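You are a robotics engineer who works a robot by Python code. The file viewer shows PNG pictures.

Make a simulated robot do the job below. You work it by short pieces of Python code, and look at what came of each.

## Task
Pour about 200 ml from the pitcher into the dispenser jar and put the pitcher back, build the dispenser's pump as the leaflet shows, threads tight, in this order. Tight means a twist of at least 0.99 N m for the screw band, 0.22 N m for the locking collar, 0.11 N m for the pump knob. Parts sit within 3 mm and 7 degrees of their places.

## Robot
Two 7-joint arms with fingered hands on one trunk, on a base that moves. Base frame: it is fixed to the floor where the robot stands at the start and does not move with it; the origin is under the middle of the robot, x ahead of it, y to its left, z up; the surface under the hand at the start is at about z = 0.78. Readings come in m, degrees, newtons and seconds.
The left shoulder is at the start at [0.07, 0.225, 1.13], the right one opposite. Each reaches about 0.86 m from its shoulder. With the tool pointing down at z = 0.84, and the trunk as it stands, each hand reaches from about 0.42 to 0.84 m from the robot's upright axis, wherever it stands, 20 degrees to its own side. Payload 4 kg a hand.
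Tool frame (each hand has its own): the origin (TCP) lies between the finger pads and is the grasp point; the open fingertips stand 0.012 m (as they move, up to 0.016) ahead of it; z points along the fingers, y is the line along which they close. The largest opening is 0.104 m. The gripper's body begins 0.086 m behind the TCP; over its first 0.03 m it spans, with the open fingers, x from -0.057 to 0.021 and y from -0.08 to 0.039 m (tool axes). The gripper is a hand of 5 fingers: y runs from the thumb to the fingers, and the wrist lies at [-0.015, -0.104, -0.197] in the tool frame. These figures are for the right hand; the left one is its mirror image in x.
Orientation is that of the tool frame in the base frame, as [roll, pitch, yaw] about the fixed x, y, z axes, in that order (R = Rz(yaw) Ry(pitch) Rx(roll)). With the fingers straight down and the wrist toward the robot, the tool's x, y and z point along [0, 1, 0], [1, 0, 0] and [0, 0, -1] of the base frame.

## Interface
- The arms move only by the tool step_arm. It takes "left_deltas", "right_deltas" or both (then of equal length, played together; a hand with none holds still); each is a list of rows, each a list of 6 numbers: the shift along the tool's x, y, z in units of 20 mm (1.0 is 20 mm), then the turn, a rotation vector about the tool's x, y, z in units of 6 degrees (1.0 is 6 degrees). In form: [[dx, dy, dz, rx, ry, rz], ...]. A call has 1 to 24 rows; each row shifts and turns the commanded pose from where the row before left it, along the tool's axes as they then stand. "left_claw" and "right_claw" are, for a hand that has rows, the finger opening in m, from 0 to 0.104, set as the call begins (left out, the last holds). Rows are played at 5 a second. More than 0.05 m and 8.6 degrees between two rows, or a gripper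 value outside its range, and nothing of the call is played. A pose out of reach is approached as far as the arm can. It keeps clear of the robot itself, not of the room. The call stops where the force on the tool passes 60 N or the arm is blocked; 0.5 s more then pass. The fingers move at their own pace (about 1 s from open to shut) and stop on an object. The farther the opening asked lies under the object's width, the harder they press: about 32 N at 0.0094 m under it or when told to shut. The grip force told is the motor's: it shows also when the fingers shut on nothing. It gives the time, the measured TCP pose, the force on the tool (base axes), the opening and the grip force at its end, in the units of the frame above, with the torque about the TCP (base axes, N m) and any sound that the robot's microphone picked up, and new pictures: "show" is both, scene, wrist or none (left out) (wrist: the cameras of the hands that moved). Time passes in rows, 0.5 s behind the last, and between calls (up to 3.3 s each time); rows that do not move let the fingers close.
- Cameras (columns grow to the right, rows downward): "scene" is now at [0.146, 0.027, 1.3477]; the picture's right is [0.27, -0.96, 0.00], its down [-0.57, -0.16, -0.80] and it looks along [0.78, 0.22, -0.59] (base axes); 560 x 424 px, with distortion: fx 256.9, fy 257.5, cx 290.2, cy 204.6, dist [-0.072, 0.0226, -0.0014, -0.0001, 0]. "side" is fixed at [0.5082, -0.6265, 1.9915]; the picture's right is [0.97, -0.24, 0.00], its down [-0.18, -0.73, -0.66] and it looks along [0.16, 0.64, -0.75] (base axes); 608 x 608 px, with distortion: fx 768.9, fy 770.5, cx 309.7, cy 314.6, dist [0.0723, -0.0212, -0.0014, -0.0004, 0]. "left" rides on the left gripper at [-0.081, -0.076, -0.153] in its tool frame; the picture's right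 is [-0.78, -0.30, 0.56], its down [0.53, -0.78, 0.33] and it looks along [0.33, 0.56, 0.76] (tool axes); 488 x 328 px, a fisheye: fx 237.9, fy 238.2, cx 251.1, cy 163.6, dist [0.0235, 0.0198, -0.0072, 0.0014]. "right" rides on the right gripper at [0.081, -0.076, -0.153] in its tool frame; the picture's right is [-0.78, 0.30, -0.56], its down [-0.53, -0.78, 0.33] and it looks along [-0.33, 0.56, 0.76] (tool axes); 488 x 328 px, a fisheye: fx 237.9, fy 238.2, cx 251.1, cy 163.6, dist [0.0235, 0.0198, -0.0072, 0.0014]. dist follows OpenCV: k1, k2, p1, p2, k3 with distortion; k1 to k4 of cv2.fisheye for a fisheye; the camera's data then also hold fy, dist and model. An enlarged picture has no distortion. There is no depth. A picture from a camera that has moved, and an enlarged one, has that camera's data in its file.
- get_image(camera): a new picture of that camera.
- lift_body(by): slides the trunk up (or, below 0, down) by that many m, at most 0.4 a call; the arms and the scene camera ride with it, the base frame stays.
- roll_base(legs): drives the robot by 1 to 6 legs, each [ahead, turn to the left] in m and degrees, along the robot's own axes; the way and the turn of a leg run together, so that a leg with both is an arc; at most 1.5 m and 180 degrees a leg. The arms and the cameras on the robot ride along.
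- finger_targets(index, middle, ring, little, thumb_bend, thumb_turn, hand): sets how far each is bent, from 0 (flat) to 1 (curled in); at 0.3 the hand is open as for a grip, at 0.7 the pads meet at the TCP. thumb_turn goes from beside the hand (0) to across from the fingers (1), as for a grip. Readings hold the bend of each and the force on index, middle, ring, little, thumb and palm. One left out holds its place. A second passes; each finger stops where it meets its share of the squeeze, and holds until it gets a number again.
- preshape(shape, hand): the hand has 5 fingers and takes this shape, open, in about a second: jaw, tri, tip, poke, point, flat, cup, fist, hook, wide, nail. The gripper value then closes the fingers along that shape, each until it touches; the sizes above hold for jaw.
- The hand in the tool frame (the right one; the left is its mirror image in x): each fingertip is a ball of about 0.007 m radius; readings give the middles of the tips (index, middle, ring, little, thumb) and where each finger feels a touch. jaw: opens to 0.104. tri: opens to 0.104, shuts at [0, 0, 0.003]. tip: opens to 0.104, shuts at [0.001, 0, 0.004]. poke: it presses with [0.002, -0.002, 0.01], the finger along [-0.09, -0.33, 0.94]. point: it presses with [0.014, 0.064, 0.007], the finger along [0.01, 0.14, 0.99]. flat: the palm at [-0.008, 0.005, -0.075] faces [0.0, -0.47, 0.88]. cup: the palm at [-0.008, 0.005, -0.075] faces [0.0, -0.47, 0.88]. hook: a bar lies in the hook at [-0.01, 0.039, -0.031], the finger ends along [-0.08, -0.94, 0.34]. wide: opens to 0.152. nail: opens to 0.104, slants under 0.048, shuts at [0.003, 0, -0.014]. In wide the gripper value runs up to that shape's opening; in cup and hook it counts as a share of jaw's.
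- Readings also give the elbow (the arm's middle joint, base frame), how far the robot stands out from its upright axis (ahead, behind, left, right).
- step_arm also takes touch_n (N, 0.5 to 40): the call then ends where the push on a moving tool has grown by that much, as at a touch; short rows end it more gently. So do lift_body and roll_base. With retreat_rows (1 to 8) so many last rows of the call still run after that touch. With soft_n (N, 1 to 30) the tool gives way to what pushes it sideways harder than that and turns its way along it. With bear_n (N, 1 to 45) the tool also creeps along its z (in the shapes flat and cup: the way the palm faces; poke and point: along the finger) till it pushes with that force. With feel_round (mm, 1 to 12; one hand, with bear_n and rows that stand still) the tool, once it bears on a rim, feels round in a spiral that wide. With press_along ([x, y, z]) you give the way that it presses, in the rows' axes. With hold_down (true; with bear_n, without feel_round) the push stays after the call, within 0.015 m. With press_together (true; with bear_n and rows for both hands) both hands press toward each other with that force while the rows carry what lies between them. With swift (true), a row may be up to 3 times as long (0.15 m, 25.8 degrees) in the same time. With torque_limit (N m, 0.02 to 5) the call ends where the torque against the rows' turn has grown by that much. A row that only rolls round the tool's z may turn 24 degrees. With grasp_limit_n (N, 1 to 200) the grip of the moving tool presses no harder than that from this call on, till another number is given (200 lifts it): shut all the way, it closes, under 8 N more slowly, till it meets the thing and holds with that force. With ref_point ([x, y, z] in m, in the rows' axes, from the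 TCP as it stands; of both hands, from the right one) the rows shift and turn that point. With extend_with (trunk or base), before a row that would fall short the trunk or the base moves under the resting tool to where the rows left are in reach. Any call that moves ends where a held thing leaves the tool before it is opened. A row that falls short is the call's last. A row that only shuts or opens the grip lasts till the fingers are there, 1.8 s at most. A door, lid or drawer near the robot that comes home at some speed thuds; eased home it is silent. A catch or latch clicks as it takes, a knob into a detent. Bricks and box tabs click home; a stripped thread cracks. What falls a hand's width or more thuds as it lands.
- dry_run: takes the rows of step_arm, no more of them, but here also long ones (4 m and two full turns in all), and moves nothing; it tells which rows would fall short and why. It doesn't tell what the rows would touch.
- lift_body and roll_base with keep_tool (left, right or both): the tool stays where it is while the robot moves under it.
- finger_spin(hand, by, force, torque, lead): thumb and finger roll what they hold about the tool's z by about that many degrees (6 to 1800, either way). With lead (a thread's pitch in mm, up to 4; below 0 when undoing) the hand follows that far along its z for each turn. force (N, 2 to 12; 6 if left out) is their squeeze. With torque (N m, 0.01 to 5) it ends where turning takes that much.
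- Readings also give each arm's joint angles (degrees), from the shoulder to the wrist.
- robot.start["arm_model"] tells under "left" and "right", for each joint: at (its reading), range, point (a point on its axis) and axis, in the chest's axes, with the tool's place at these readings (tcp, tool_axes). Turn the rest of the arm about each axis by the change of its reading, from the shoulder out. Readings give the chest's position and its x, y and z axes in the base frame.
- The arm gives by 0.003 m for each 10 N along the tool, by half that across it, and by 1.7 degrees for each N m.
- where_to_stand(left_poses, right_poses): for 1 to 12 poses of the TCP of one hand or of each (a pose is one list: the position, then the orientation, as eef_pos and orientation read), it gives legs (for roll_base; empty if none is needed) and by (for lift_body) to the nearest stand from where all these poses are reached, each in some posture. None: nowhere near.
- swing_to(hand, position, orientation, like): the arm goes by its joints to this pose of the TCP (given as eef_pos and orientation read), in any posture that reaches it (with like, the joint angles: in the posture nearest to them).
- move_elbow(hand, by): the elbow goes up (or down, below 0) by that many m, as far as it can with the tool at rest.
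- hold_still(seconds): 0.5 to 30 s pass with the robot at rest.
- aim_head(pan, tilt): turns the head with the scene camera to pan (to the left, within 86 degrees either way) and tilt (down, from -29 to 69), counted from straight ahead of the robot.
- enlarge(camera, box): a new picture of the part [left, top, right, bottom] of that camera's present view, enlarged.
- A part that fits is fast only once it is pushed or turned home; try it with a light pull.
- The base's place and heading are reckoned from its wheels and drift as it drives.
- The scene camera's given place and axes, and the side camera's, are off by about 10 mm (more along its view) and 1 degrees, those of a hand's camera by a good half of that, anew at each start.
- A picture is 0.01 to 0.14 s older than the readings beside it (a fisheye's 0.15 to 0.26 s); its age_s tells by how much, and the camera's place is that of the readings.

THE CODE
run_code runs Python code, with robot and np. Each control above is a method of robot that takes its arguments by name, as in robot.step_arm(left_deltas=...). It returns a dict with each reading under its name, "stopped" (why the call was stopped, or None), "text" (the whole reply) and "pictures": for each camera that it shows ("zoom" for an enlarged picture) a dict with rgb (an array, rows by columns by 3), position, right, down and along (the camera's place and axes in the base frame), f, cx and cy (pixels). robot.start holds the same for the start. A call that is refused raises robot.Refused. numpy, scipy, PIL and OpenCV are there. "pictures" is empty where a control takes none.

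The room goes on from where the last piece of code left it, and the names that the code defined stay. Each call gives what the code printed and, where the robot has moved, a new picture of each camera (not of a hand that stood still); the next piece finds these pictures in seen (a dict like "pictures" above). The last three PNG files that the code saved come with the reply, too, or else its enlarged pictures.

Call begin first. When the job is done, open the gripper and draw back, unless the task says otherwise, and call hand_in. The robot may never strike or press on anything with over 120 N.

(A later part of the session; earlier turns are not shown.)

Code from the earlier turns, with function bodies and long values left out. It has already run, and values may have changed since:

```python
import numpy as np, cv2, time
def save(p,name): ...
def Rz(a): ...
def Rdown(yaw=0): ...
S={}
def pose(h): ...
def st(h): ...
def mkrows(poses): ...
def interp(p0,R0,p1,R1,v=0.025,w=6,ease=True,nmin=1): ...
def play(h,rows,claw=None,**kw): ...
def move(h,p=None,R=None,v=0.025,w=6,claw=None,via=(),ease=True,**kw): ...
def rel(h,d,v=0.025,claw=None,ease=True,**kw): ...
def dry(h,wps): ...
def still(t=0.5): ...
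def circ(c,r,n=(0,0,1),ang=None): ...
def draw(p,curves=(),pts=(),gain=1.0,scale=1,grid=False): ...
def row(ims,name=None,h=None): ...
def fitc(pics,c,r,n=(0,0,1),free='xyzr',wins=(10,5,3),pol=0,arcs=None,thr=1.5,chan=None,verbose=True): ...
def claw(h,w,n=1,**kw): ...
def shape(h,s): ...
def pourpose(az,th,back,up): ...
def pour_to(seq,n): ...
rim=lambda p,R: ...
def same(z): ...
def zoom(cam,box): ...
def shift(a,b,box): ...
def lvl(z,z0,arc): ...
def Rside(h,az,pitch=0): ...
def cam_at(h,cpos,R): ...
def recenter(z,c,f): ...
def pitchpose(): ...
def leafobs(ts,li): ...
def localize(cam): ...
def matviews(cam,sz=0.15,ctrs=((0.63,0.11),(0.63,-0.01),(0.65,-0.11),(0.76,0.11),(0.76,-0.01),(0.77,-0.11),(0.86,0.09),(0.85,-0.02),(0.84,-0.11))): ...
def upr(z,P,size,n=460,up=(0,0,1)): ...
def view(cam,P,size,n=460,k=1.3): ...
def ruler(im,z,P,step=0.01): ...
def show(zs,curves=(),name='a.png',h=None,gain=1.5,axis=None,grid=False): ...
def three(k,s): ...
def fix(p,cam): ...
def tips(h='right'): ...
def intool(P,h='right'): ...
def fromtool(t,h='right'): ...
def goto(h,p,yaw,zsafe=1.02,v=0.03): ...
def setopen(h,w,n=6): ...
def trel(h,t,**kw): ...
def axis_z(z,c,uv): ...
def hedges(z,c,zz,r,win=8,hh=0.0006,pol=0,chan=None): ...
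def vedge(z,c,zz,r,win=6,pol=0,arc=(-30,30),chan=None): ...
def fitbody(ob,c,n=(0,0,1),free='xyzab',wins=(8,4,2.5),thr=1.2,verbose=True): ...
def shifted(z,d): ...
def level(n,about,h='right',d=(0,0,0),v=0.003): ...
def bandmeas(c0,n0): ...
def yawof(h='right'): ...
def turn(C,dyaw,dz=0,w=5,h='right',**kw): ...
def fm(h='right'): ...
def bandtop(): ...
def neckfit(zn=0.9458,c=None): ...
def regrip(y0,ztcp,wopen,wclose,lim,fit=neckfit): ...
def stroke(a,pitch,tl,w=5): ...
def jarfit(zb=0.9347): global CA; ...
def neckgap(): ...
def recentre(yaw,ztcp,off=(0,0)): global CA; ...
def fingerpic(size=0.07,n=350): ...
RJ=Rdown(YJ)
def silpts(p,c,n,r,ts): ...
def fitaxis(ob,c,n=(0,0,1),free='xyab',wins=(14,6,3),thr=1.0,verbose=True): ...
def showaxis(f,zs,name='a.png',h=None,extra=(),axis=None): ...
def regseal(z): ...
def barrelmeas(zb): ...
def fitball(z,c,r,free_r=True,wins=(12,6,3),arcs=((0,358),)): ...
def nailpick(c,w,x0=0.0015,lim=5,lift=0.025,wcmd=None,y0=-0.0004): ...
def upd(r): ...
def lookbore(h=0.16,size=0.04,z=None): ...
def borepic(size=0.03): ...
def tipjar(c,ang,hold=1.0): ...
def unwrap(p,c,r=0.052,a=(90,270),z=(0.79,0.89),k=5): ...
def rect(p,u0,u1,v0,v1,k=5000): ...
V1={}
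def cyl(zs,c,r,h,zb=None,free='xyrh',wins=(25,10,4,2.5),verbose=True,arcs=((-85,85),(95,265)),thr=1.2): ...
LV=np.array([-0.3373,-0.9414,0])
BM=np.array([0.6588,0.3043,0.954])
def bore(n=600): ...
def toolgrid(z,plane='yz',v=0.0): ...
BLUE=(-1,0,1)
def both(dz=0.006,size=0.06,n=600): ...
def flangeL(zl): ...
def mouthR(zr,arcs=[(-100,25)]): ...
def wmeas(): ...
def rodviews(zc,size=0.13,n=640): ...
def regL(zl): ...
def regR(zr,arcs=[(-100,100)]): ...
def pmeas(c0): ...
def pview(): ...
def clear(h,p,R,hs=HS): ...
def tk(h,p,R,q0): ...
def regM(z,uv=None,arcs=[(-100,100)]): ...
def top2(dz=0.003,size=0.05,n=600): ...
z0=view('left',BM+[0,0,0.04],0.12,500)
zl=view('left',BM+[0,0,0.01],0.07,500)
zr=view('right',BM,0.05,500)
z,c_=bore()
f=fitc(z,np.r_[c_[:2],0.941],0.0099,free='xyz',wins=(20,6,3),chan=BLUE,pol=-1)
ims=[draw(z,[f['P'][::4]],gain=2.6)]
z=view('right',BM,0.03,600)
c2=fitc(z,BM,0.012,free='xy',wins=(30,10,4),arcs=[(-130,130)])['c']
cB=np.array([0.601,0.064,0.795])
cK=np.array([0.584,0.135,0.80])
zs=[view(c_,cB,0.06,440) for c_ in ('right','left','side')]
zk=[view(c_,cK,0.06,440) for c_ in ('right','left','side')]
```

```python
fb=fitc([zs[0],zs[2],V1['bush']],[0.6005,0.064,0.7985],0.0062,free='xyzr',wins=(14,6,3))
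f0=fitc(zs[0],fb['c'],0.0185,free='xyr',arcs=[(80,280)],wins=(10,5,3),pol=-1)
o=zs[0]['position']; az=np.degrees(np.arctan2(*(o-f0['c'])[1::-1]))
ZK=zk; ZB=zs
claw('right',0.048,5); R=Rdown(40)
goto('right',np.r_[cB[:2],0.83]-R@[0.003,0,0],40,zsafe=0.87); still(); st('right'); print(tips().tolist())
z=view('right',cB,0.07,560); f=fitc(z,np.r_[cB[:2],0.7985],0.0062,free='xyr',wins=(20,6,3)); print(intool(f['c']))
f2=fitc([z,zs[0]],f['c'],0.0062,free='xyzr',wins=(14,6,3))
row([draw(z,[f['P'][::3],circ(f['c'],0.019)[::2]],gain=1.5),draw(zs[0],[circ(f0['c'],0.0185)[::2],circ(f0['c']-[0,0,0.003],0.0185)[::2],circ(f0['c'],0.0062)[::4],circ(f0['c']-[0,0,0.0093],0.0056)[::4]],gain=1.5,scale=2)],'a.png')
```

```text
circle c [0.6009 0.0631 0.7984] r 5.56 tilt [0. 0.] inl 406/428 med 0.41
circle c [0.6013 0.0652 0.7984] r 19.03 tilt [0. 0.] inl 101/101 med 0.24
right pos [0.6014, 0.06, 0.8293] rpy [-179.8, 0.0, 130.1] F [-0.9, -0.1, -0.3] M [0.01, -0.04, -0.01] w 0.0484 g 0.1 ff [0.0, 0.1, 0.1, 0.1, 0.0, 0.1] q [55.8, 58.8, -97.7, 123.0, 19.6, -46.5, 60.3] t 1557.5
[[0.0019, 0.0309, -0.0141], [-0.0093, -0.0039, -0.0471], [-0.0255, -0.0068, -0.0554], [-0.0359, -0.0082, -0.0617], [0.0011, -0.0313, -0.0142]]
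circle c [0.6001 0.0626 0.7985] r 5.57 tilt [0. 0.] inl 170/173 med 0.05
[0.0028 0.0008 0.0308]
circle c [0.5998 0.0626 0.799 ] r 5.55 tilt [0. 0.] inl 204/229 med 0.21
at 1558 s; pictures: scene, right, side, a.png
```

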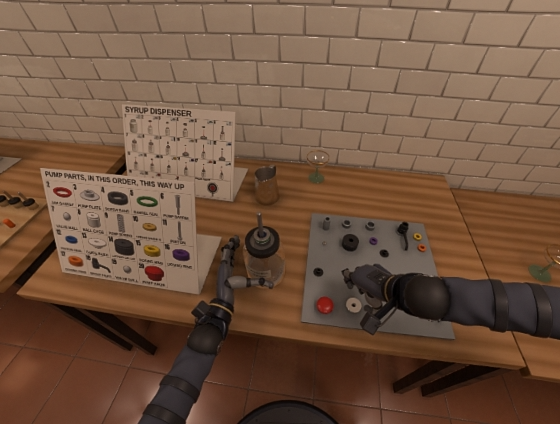

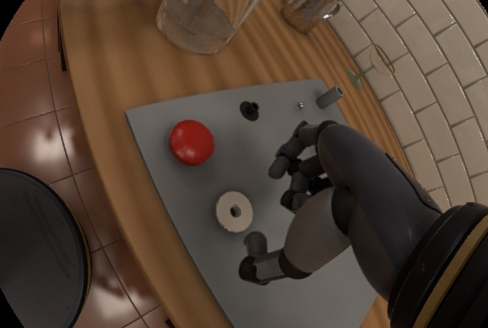

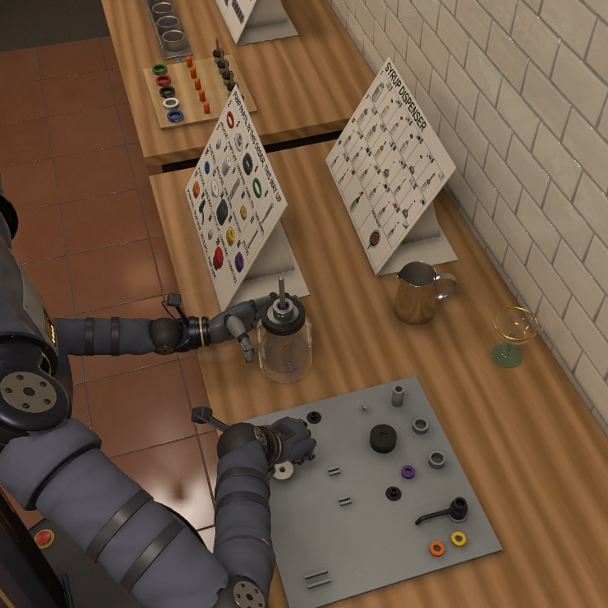

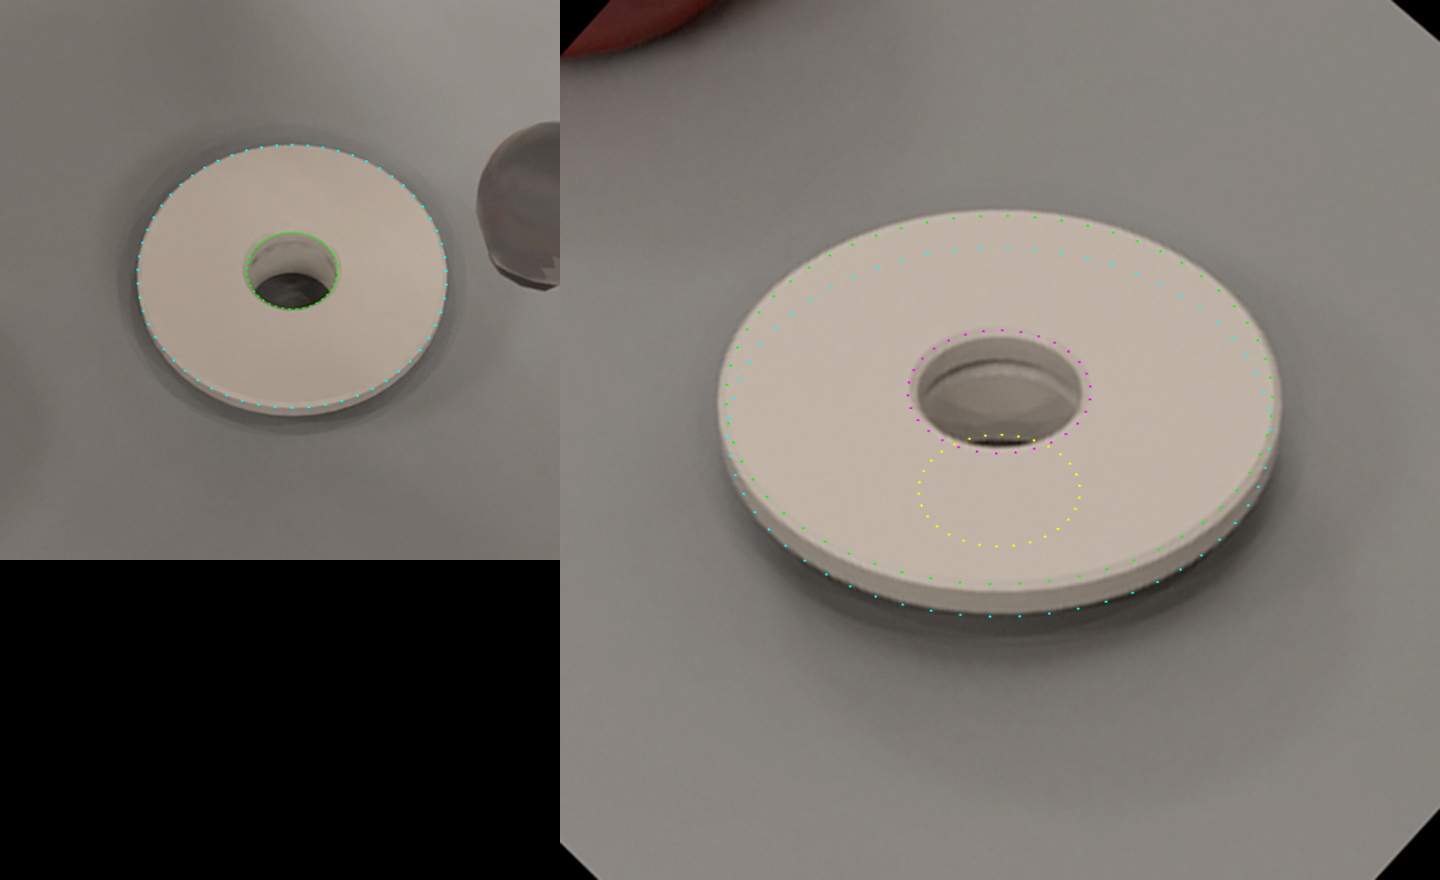

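```python
d=intool(f['c']); trel('right',[d[0]-0.003,d[1]+0.0003,0]); rel('right',[0,0,0.787-pose('right')[0][2]],v=0.005,touch_n=2)
rel('right',[0,0,-0.008],v=0.0007,ease=False,touch_n=1.2); still(1); st('right'); print(S['right_mean force'],S['right_touch'])
rel('right',[0,0,0.0072+0.0003*max(0,S['right_mean force'][2])],v=0.002); still(); st('right')
z0=view('right',cB,0.07,460); f=fitc(z0,np.r_[cB[:2],0.7985],0.00556,free='xy',wins=(20,6,3)); print(intool(f['c']))
claw('right',0.026,8,grasp_limit_n=5); st('right'); print(tips()[[0,4]].tolist(),S['right_touch'])
rel('right',[0,0,0.012],v=0.003); still(1); st('right'); print(tips()[[0,4]].tolist(),S['right_touch'])
P=fromtool([0.003,0,-0.009]); show([z0,view('right',P,0.07,460),view('scene',P,0.1,460)],grid=True)
```

```text
STOPPED: stopped in row 8 (right hand): the force on the tool changed by as much as was asked; the commanded pose now lies on the row's line, as far along as the tool got
right pos [0.6028, 0.0603, 0.7823] rpy [-179.8, -0.1, 130.1] F [0.7, 0.1, -0.1] M [0.03, 0.04, -0.02] w 0.0474 g 0.0 ff [0.0, 0.0, 0.0, 0.1, 0.0, 0.0] q [49.8, 55.4, -97.2, 115.8, 13.4, -42.5, 62.4] t 1563.8
[-0.28, -0.19, -0.03] [[0.0054, 0.0101, -0.0075], None, None, None, [0.0043, -0.01, -0.0076]]
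right pos [0.6027, 0.0616, 0.7895] rpy [-179.8, -0.1, 130.1] F [-0.5, -0.1, 0.6] M [0.01, 0.03, 0.03] w 0.0474 g 0.1 ff [0.0, 0.1, 0.1, 0.0, 0.1, 0.0] q [50.6, 56.0, -97.0, 116.9, 14.5, -43.1, 61.8] t 1565.7
circle c [0.5997 0.0635 0.7985] r 5.56 tilt [0. 0.] inl 141/157 med 0.18
[ 0.0035 -0.0011 -0.009 ]
right pos [0.6026, 0.0616, 0.7899] rpy [-179.8, -0.1, 130.1] F [0.1, -0.3, 0.5] M [0.01, -0.02, -0.02] w 0.0306 g 4.7 ff [5.9, 0.0, 0.0, 0.0, 5.4, 0.0] q [50.6, 56.0, -97.0, 117.0, 14.6, -43.1, 61.8] t 1568.3
[[0.0024, 0.0215, -0.0125], [0.0022, -0.0246, -0.0152]] [[0.0042, 0.0177, -0.0063], None, None, None, [0.0052, -0.02, -0.0083]]
right pos [0.6035, 0.061, 0.8028] rpy [-179.9, 0.0, 130.2] F [0.7, -0.2, 0.0] M [0.01, -0.02, -0.01] w 0.0306 g 5.1 ff [5.2, 0.1, 0.1, 0.0, 5.2, 0.0] q [51.6, 56.9, -96.8, 118.8, 16.1, -44.2, 61.0] t 1571.0
[[0.0024, 0.0215, -0.0125], [0.0022, -0.0246, -0.0152]] [[0.0043, 0.0177, -0.0068], None, None, None, [0.0049, -0.0195, -0.0079]]
at 1571 s; pictures: scene, right, side, a.png
```

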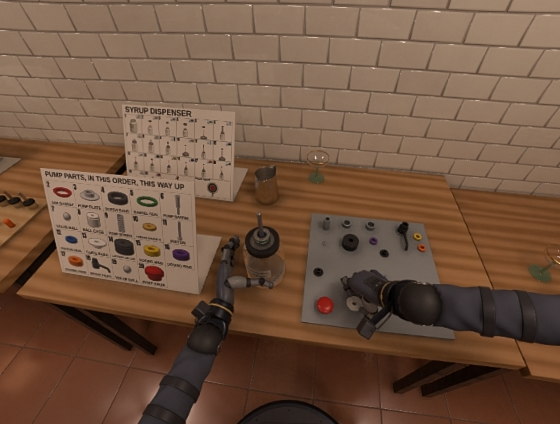

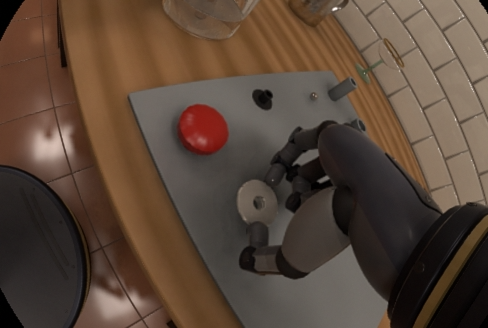

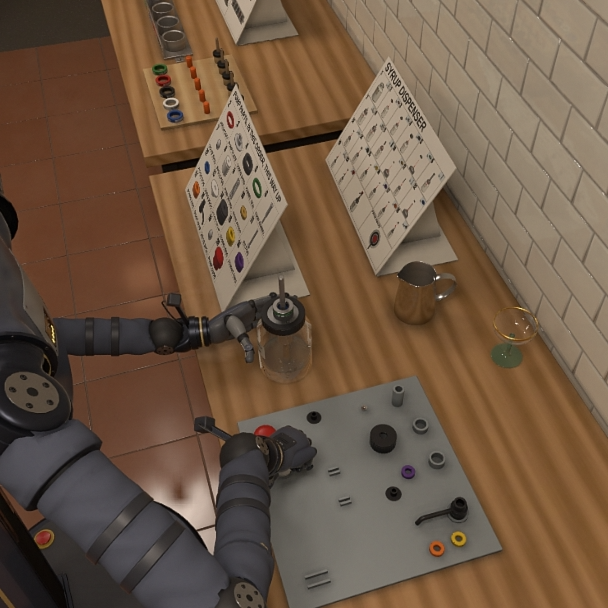

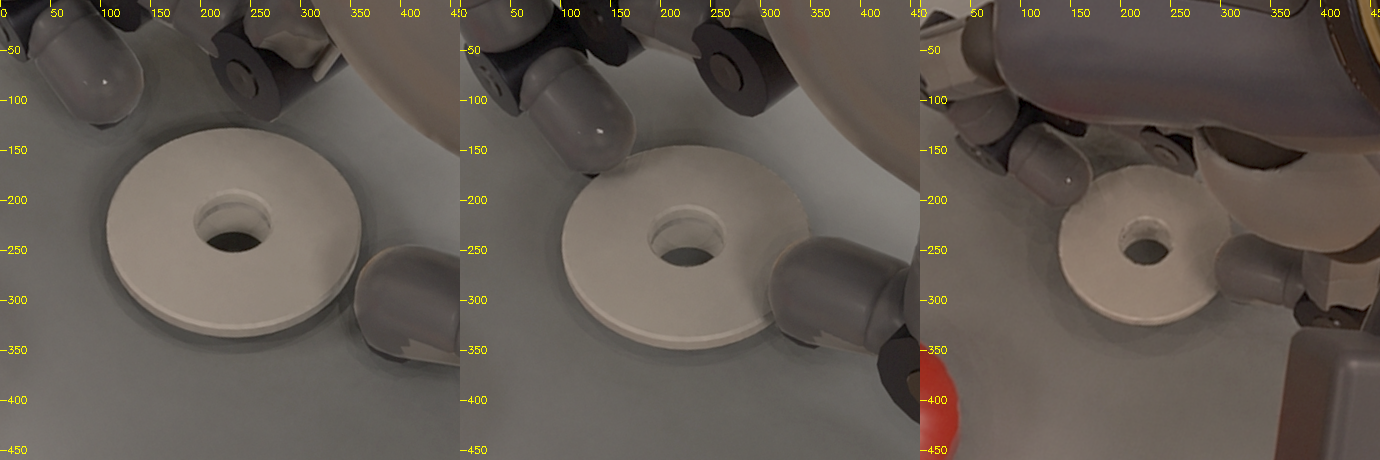

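```python
z0=view('right',fromtool([0.003,0,-0.009]),0.06,500)
play('right',[[0.5,0,-0.4,0,0,0],[0,0,0,0,0,0],[-0.5,0.3,0.4,0,0,0],[0,0,0,0,0,0],[0.5,-0.3,-0.4,0,0,0],[0,0,0,0,0,0],[-0.5,0,0.4,0,0,0]]); still(2); st('right'); print(tips()[[0,4]].tolist(),S['right_touch'])
z1=view('right',fromtool([0.003,0,-0.009]),0.06,500)
for z in (z0,z1):
    f=fitbody([(z,0.00556,-0.0005,[(0,358)],0),(z,0.019,-0.0005,[(130,190)],0),(z,0.019,-0.0025,[(-80,10)],-1)],fromtool([0.004,-0.001,-0.0085]),free='xyz',wins=(14,6,3)); print(intool(f['c']))
show([z0,z1],grid=True)
```

```text
right pos [0.6023, 0.0612, 0.8012] rpy [-179.9, 0.0, 130.2] F [0.3, 0.7, 0.1] M [0.01, 0.0, -0.05] w 0.0306 g 5.1 ff [5.2, 0.0, 0.0, 0.0, 5.2, 0.1] q [51.0, 56.9, -96.0, 118.8, 16.2, -44.3, 60.6] t 1574.8
[[0.0024, 0.0215, -0.0125], [0.0022, -0.0246, -0.0152]] [[0.0043, 0.0185, -0.0069], None, None, None, [0.0048, -0.0197, -0.0081]]
body c [606.78  63.15 802.07] tilt [0. 0.] res [(102, -0.0, 0.5), (34, 0.2, 0.7)]
[-0.0014  0.0047 -0.0009]
body c [600.17  64.06 809.11] tilt [0. 0.] res [(145, -0.2, 0.2), (31, 0.3, 0.4), (46, 0.1, 0.3)]
[ 0.0036  0.0002 -0.0079]
at 1575 s; pictures: scene, side, a.png
```

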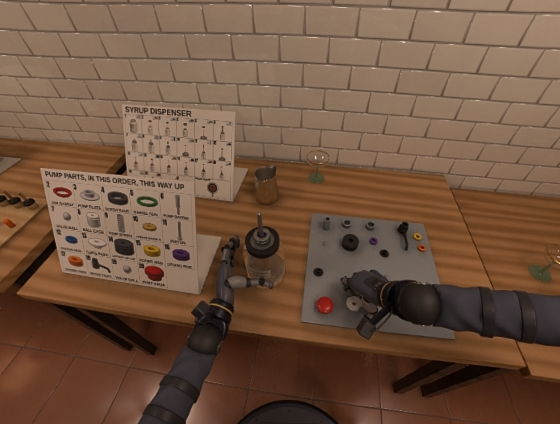

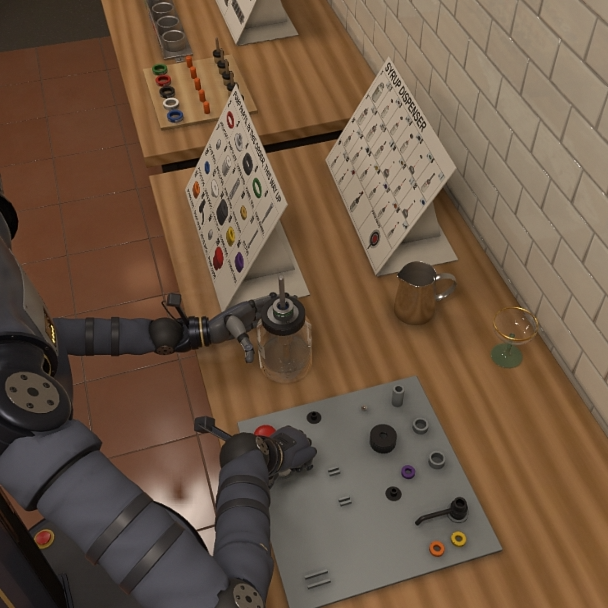

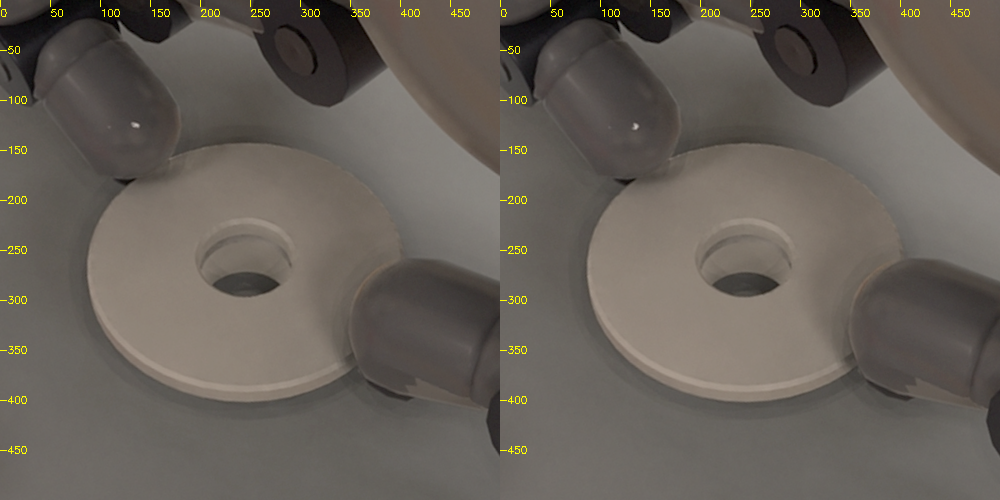

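```python
RT=np.array([0.6584,0.3047,1.0275]); T=np.array([0.004,-0.0005,0.0022])
move('right',RT+[0,0,0.005]-RJ@T,RJ,via=[([0.62,0.07,0.86],None),([0.68,0.16,1.05],RJ),(RT+[0,0,0.02]-RJ@T,RJ)],v=0.022); still(); st('right'); print(S['right_touch'])
zl,zr=top2(0.006,0.07); show([zl,zr],grid=True,axis=RT)
```

```text
right pos [0.6623, 0.3027, 1.0344] rpy [-179.9, 0.0, 152.0] F [-0.3, 1.1, 0.4] M [-0.02, -0.05, 0.02] w 0.0302 g 5.3 ff [4.9, 0.1, 0.1, 0.0, 4.8, 0.0] q [88.0, 21.6, -90.2, 100.9, 68.8, -57.2, 33.2] t 1581.6
[[0.0044, 0.0195, -0.0068], None, None, None, [0.0047, -0.0189, -0.0074]]
at 1582 s; pictures: scene, right, side, a.png
```

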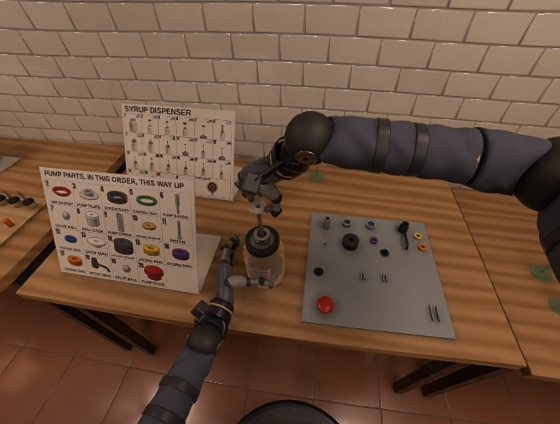

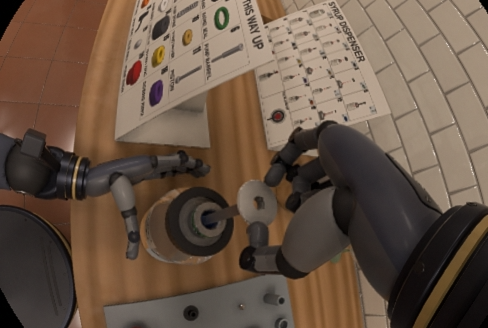

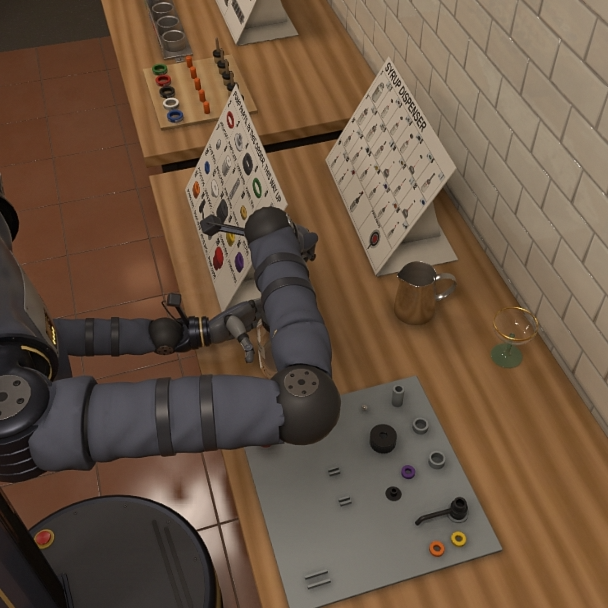

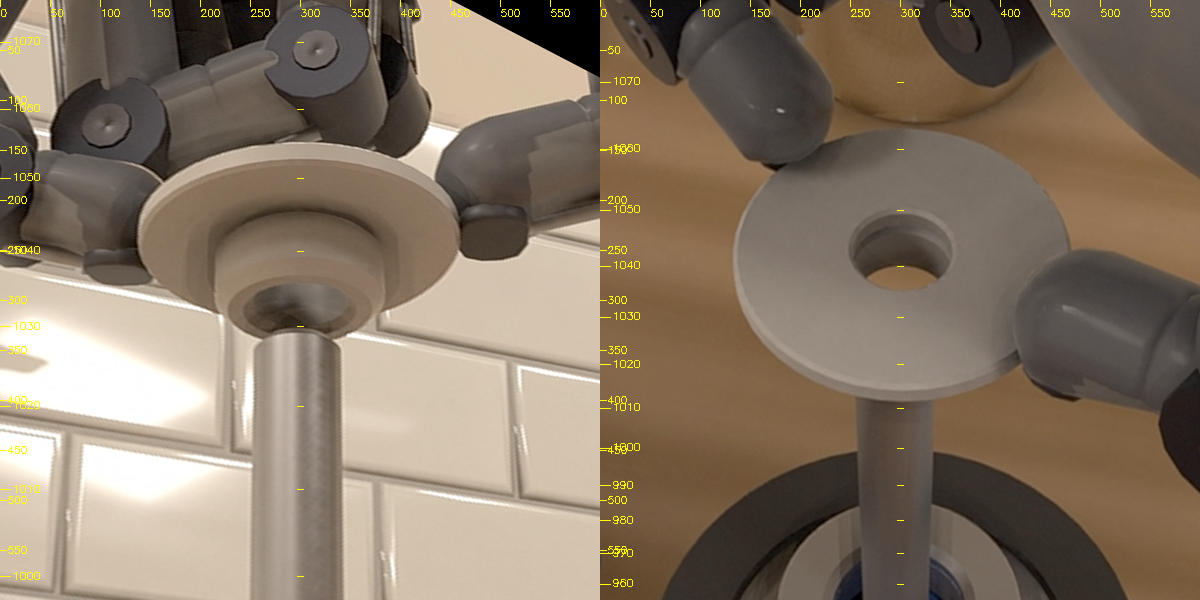

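```python
rel('right',[-0.0007,0.0006,-0.002]); r=rel('right',[0,0,-0.018],v=0.001,ease=False,touch_n=1.2); still(); st('right'); print(S['right_touch'],S['right_mean force'])
z0=view('left',RT,0.08,450)
if not r['stopped']:
    r=rel('right',[0,0,-0.05],v=0.0025,ease=False,touch_n=1.2)
    if not r['stopped']: r=rel('right',[0,0,-0.010],v=0.001,ease=False,touch_n=1.2)
still(); st('right'); print(S['right_touch'],S['right_mean force'])
show([z0,view('left',BM+[0,0,0.04],0.12,520),view('left',BM+[0,0,0.005],0.06,520)],axis=BM)
```

```text
right pos [0.662, 0.3035, 1.016] rpy [-179.9, 0.0, 152.0] F [0.5, 0.1, 0.6] M [-0.04, -0.01, 0.01] w 0.0302 g 5.0 ff [4.9, 0.0, 0.0, 0.0, 4.8, 0.0] q [86.1, 21.3, -91.1, 100.5, 66.5, -56.0, 33.7] t 1586.8
[[0.004, 0.0199, -0.0067], None, None, None, [0.0047, -0.0189, -0.0085]] [0.04, 0.14, -0.34]
right pos [0.6622, 0.3047, 0.9567] rpy [-179.9, 0.0, 152.0] F [-0.5, 0.4, -0.2] M [-0.01, -0.02, 0.01] w 0.0304 g 5.1 ff [5.5, 0.0, 0.0, 0.0, 5.5, 0.0] q [79.9, 20.7, -94.7, 98.2, 59.2, -51.2, 34.9] t 1594.4
[[0.0041, 0.0189, -0.0067], None, None, None, [0.0059, -0.0193, -0.0075]] [-0.28, 0.22, 0.26]
at 1594 s; pictures: scene, right, side, a.png
```

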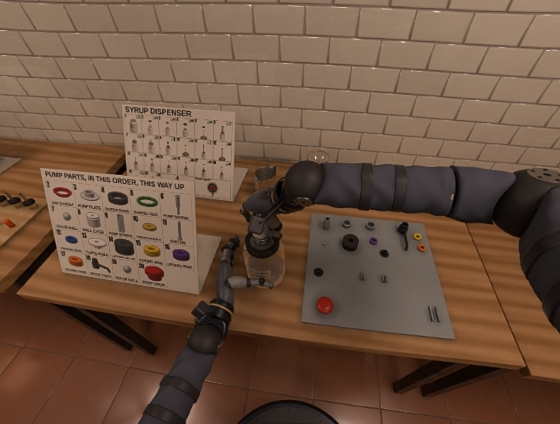

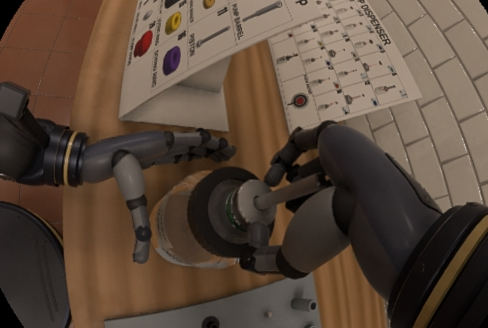

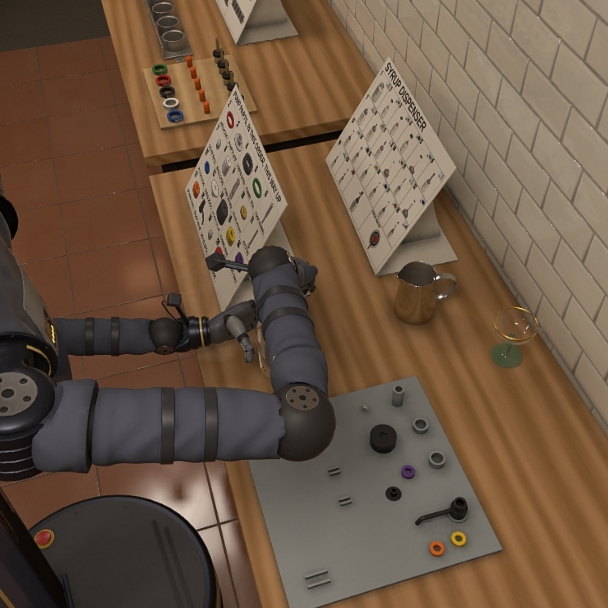

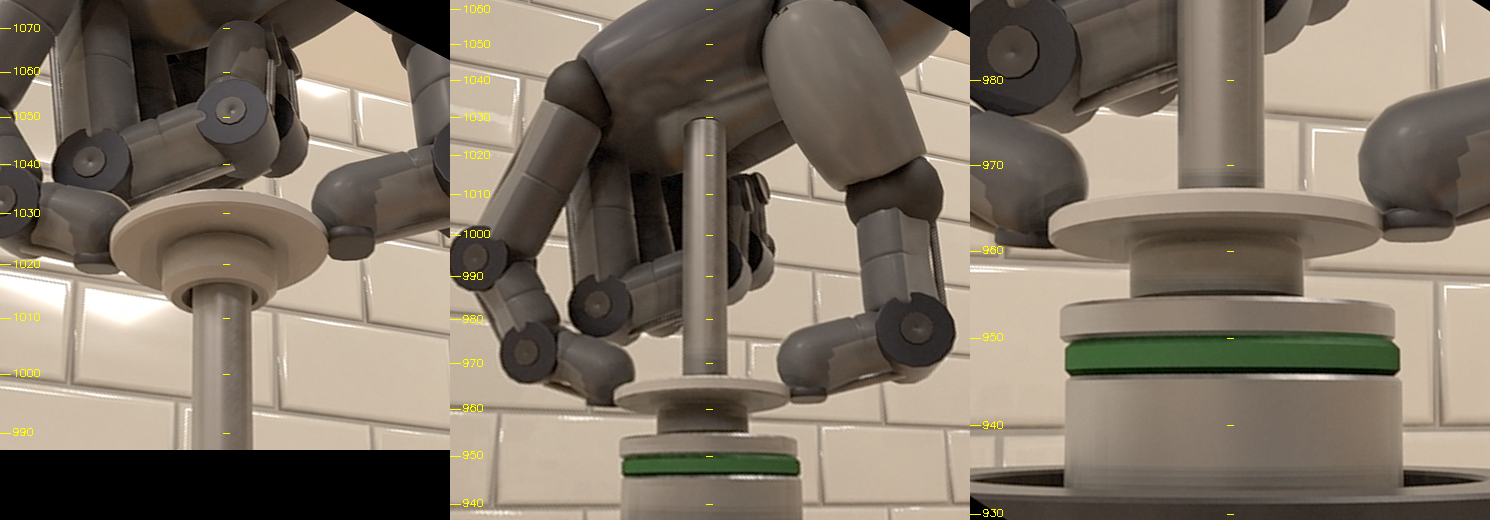

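```python
rel('right',0.0011*LV); r=rel('right',[0,0,-0.0045],v=0.0007,ease=False,touch_n=1.2); still(); st('right'); print(S['right_touch'],S['right_mean force'])
z0=view('left',BM+[0,0,0.005],0.06,500)
claw('right',0.048,6); z1=view('left',BM+[0,0,0.005],0.06,500)
rel('right',[0,0,0.088],v=0.008,touch_n=2); still()
show([z0,z1,view('left',BM+[0,0,0.035],0.11,500)],axis=BM)
```

```text
right pos [0.6616, 0.3031, 0.9521] rpy [-179.9, 0.0, 152.0] F [0.2, -0.7, 0.2] M [0.0, -0.03, -0.02] w 0.0304 g 5.3 ff [5.6, 0.0, 0.0, 0.0, 5.5, 0.2] q [79.5, 20.8, -94.8, 98.3, 58.6, -51.0, 35.1] t 1597.0
[[0.0042, 0.0194, -0.0072], None, None, None, [0.0056, -0.0186, -0.0071]] [0.22, -0.25, -0.03]
at 1604 s; pictures: scene, right, side, a.png
```

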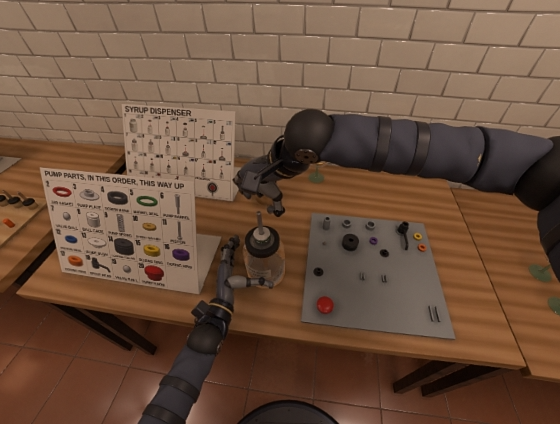

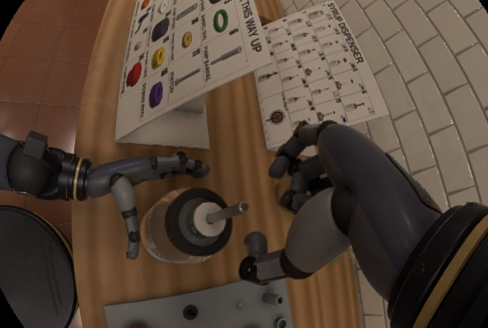

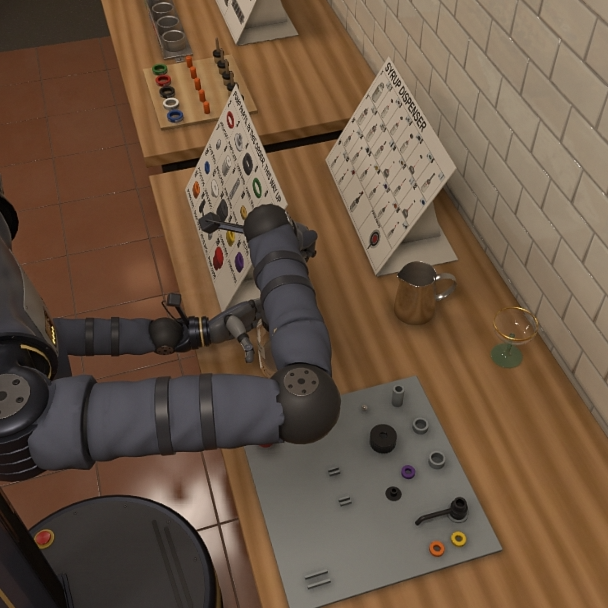

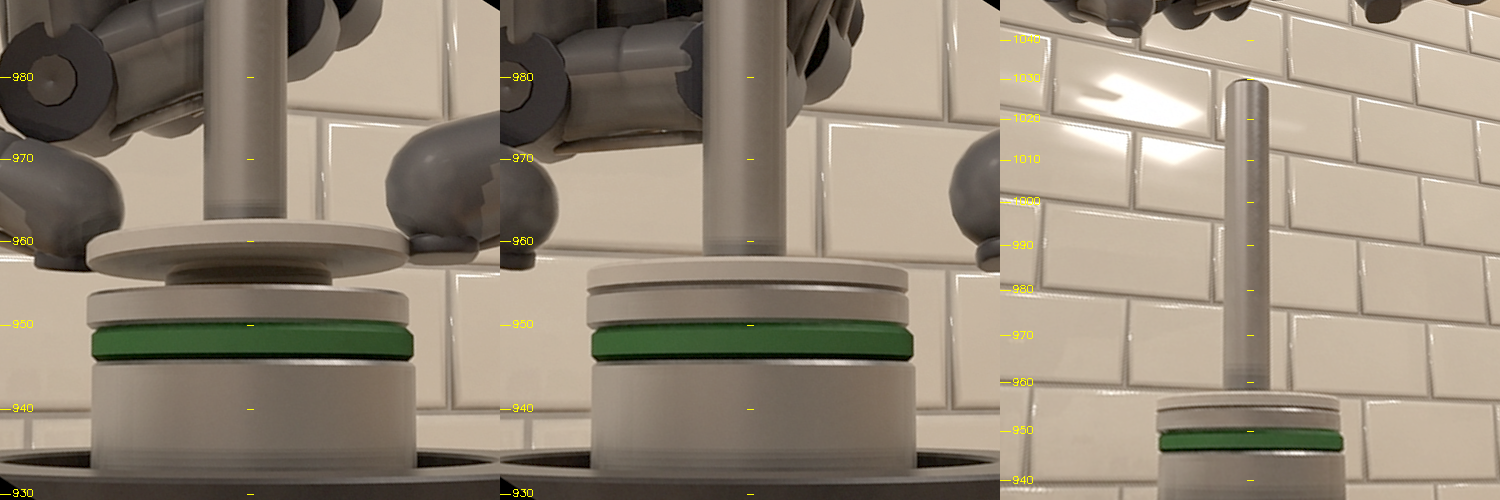

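```python
CA=np.array([0.6583,0.3046,0.9347])
def Lpose(c,az,back=0.0):
    R=Rside('left',az,0); return np.r_[c[:2],0.861]-R@[0,-0.007,-0.002+back],R
print(dry('left',[Lpose(CA,-52,0.01),Lpose(CA,-52),Lpose([0.653,0.321],-36)]))
```

```text
every row is in reach
left fingertips at the last pose, as now bent (base frame): [[0.696, 0.401, 0.867], [0.697, 0.401, 0.85], [0.694, 0.402, 0.833], [0.674, 0.411, 0.815], [0.597, 0.267, 0.861]]
at 1604 s; pictures: scene, side
```

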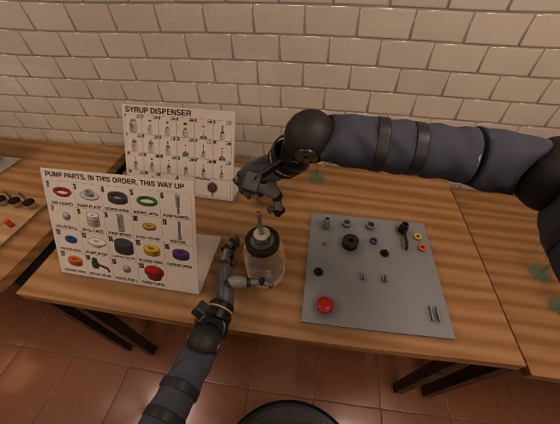

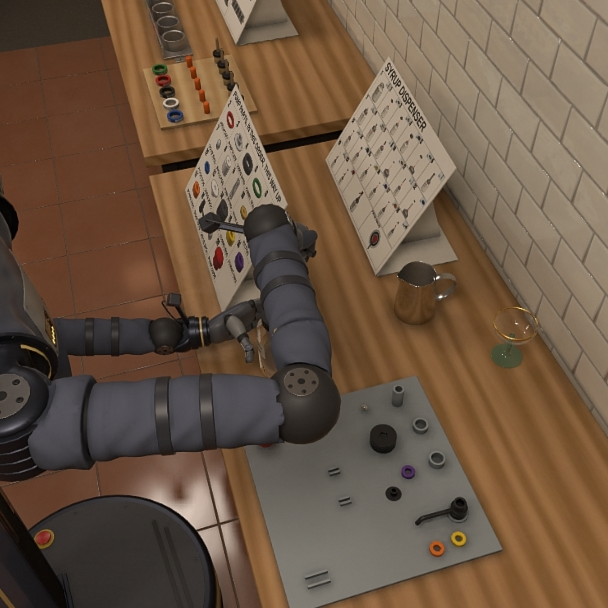

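```python
rel('right',[0.06,0.01,0.01],v=0.02)
pa,Ra=Lpose(CA,-52,0.012); pb,Rb=Lpose(CA,-52)
move('left',pa,Ra,v=0.006,w=3,touch_n=3); move('left',pb,Rb,v=0.003,touch_n=3); still(); L0=np.array(S['left_mean force']); st('left')
claw('left',0.08,10,grasp_limit_n=4); st('left')
claw('left',0.08,6,grasp_limit_n=200); st('left')
if S['left_grasp_force']<25: claw('left',0.08,6,grasp_limit_n=200); st('left')
still(); print(np.array(S['left_mean force'])-L0)
f,zr=jarfit(); show([zr,view('left',np.r_[CA[:2],0.93],0.2,560)],[f['P']])
```

```text
left pos [0.6634, 0.3065, 0.8616] rpy [90.9, 89.9, 38.7] F [-0.2, -1.3, -0.6] M [-0.04, -0.01, 0.01] w 0.1511 g 0.1 ff [0.0, 0.0, 0.0, 0.0, 0.1, 0.0] q [-6.1, 15.9, -23.4, 89.9, 0.6, 12.3, 101.2] t 1609.2
left pos [0.663, 0.3075, 0.861] rpy [90.5, 89.8, 38.3] F [-1.4, 0.6, 0.1] M [-0.03, -0.1, -0.03] w 0.1237 g 3.8 ff [3.6, 0.1, 1.3, 0.3, 5.7, 0.1] q [-6.2, 15.9, -23.3, 89.9, 0.6, 12.5, 101.2] t 1612.2
left pos [0.6635, 0.3073, 0.8606] rpy [106.2, 89.1, 54.0] F [-0.7, 0.9, 0.9] M [0.29, -0.27, -0.01] w 0.0964 g 32.0 ff [29.6, 14.3, 7.4, 7.9, 58.5, 0.1] q [-6.1, 15.8, -23.3, 89.7, 0.3, 12.7, 100.8] t 1613.7
[-1.3   1.19 -0.35]
circle c [0.6611 0.3078 0.9347] r 29.25 tilt [0. 0.] inl 73/89 med 0.25
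at 1614 s; pictures: scene, right, left, side, a.png
```

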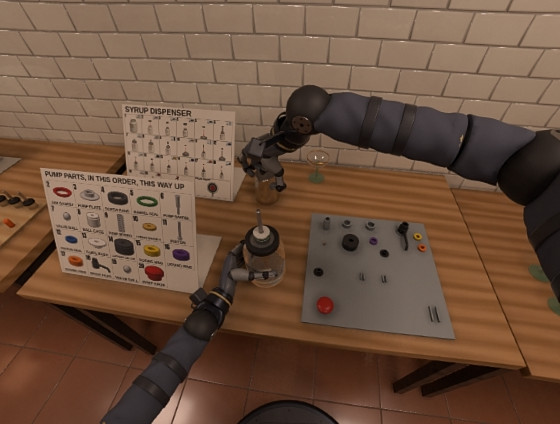

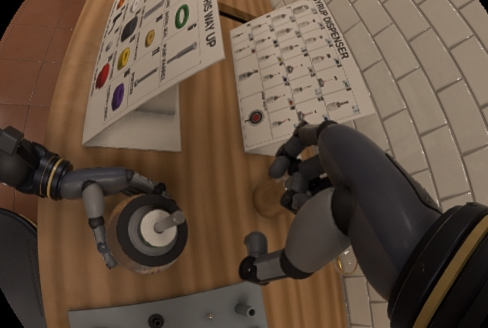

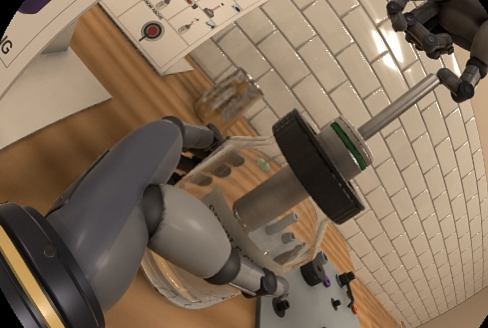

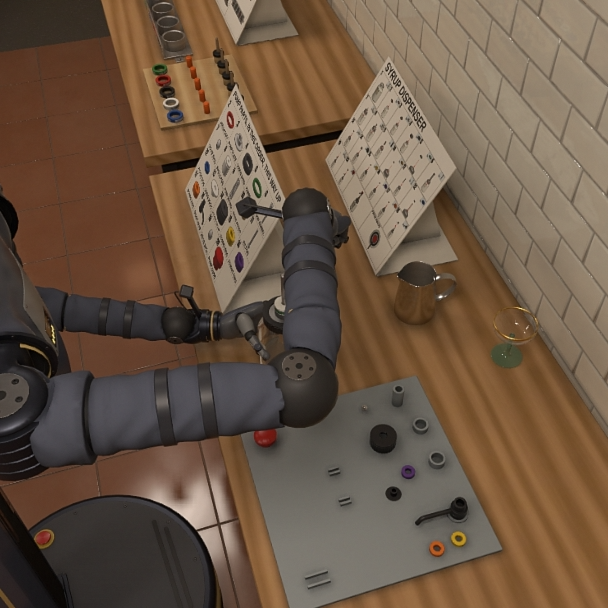

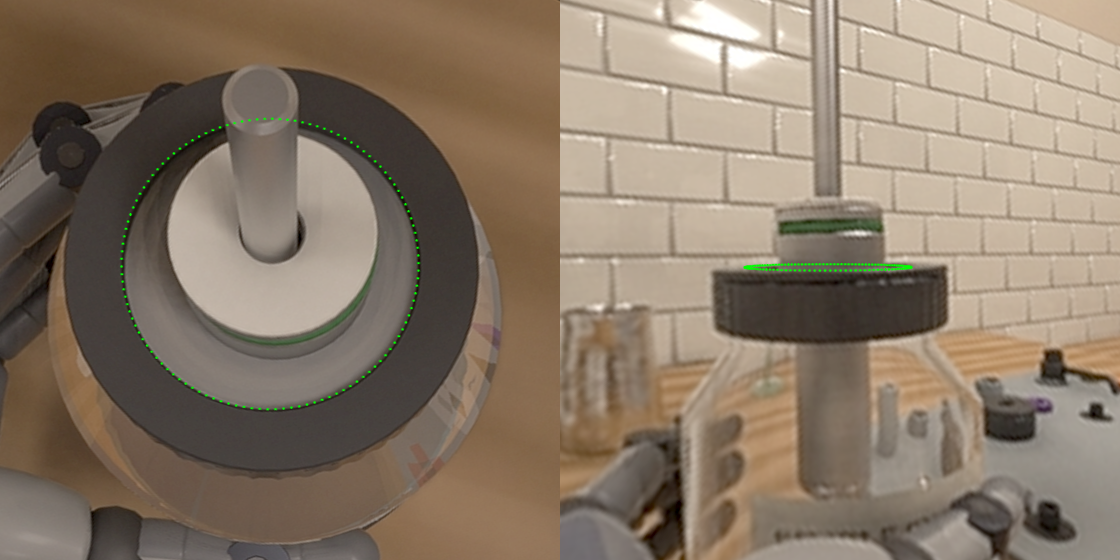

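```python
CA=f['c'].copy()
def jaraxis(verbose=True):
    zl=view('left',np.r_[CA[:2],0.915],0.11,560); zs_=view('scene',np.r_[CA[:2],0.90],0.16,600); zr=view('right',np.r_[CA[:2],0.93],0.11,560)
    fr=fitc(zr,CA,0.02925,free='xy',pol=-1,arcs=[(-95,95)],wins=(30,12,5,3),verbose=False)
    f=fitaxis([(zl,0.0133,-0.055,-0.028),(zl,0.019,0.002,0.010)],fr['c'],free='xyab',wins=(16,6,3))
    return f,fr,zl,zs_,zr
rel('left',[0,0,0.006],v=0.0015); still(1); st('left'); print(np.array(S['left_mean force'])-L0)
p,R=pose('left'); cj=np.r_[CA[:2],0.861]; Q=Rz(16); tgt=np.array([0.654,0.319,0.861])
play('left',mkrows(interp(p,R,tgt+Q@(p-cj),Q@R,0.002,1.5)),touch_n=8); still(1); st('left')
CA=np.r_[tgt[:2],0.9347]
rel('left',[0,0,-0.006],v=0.001,ease=False); still(1); st('left'); print(np.array(S['left_mean force'])-L0)
f,fr,zl,zs_,zr=jaraxis(); print(fr['c'])
showaxis(f,[zl,zs_,zr],h=500,extra=[fr['P'][::3]])
```

```text
left pos [0.6641, 0.307, 0.8668] rpy [99.9, 89.8, 47.8] F [0.2, 0.7, -11.4] M [0.03, -0.01, -0.03] w 0.0889 g 30.1 ff [30.9, 15.1, 9.0, 0.0, 55.5, 0.0] q [-6.3, 16.0, -23.3, 91.0, 0.7, 11.4, 101.2] t 1616.9
[ -0.58   0.66 -12.19]
left pos [0.656, 0.3203, 0.8681] rpy [-142.6, 89.7, -178.7] F [-0.7, 0.0, -11.3] M [0.01, -0.01, -0.02] w 0.0892 g 31.2 ff [31.1, 15.4, 7.7, 0.1, 55.0, 0.0] q [-15.6, -2.8, -9.8, 95.2, -4.2, 9.4, 88.9] t 1621.6
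left pos [0.6567, 0.319, 0.8634] rpy [-141.7, 89.8, -177.9] F [-0.8, 0.7, -10.2] M [0.05, -0.08, 0.0] w 0.0892 g 31.3 ff [32.0, 15.3, 7.7, 0.0, 55.5, 0.1] q [-15.2, -1.6, -11.1, 93.8, 5.0, 10.8, 80.7] t 1624.1
[ -0.34   0.58 -10.49]
axis c [655.98 318.91 934.7 ] tilt [ 4.23 -0.45] dr [ 0. -0.] res [(28, 0.3), (30, 0.8), (29, 0.2), (29, 0.0)]
[0.6567 0.3191 0.9347]
at 1624 s; pictures: scene, left, side, a.png
```

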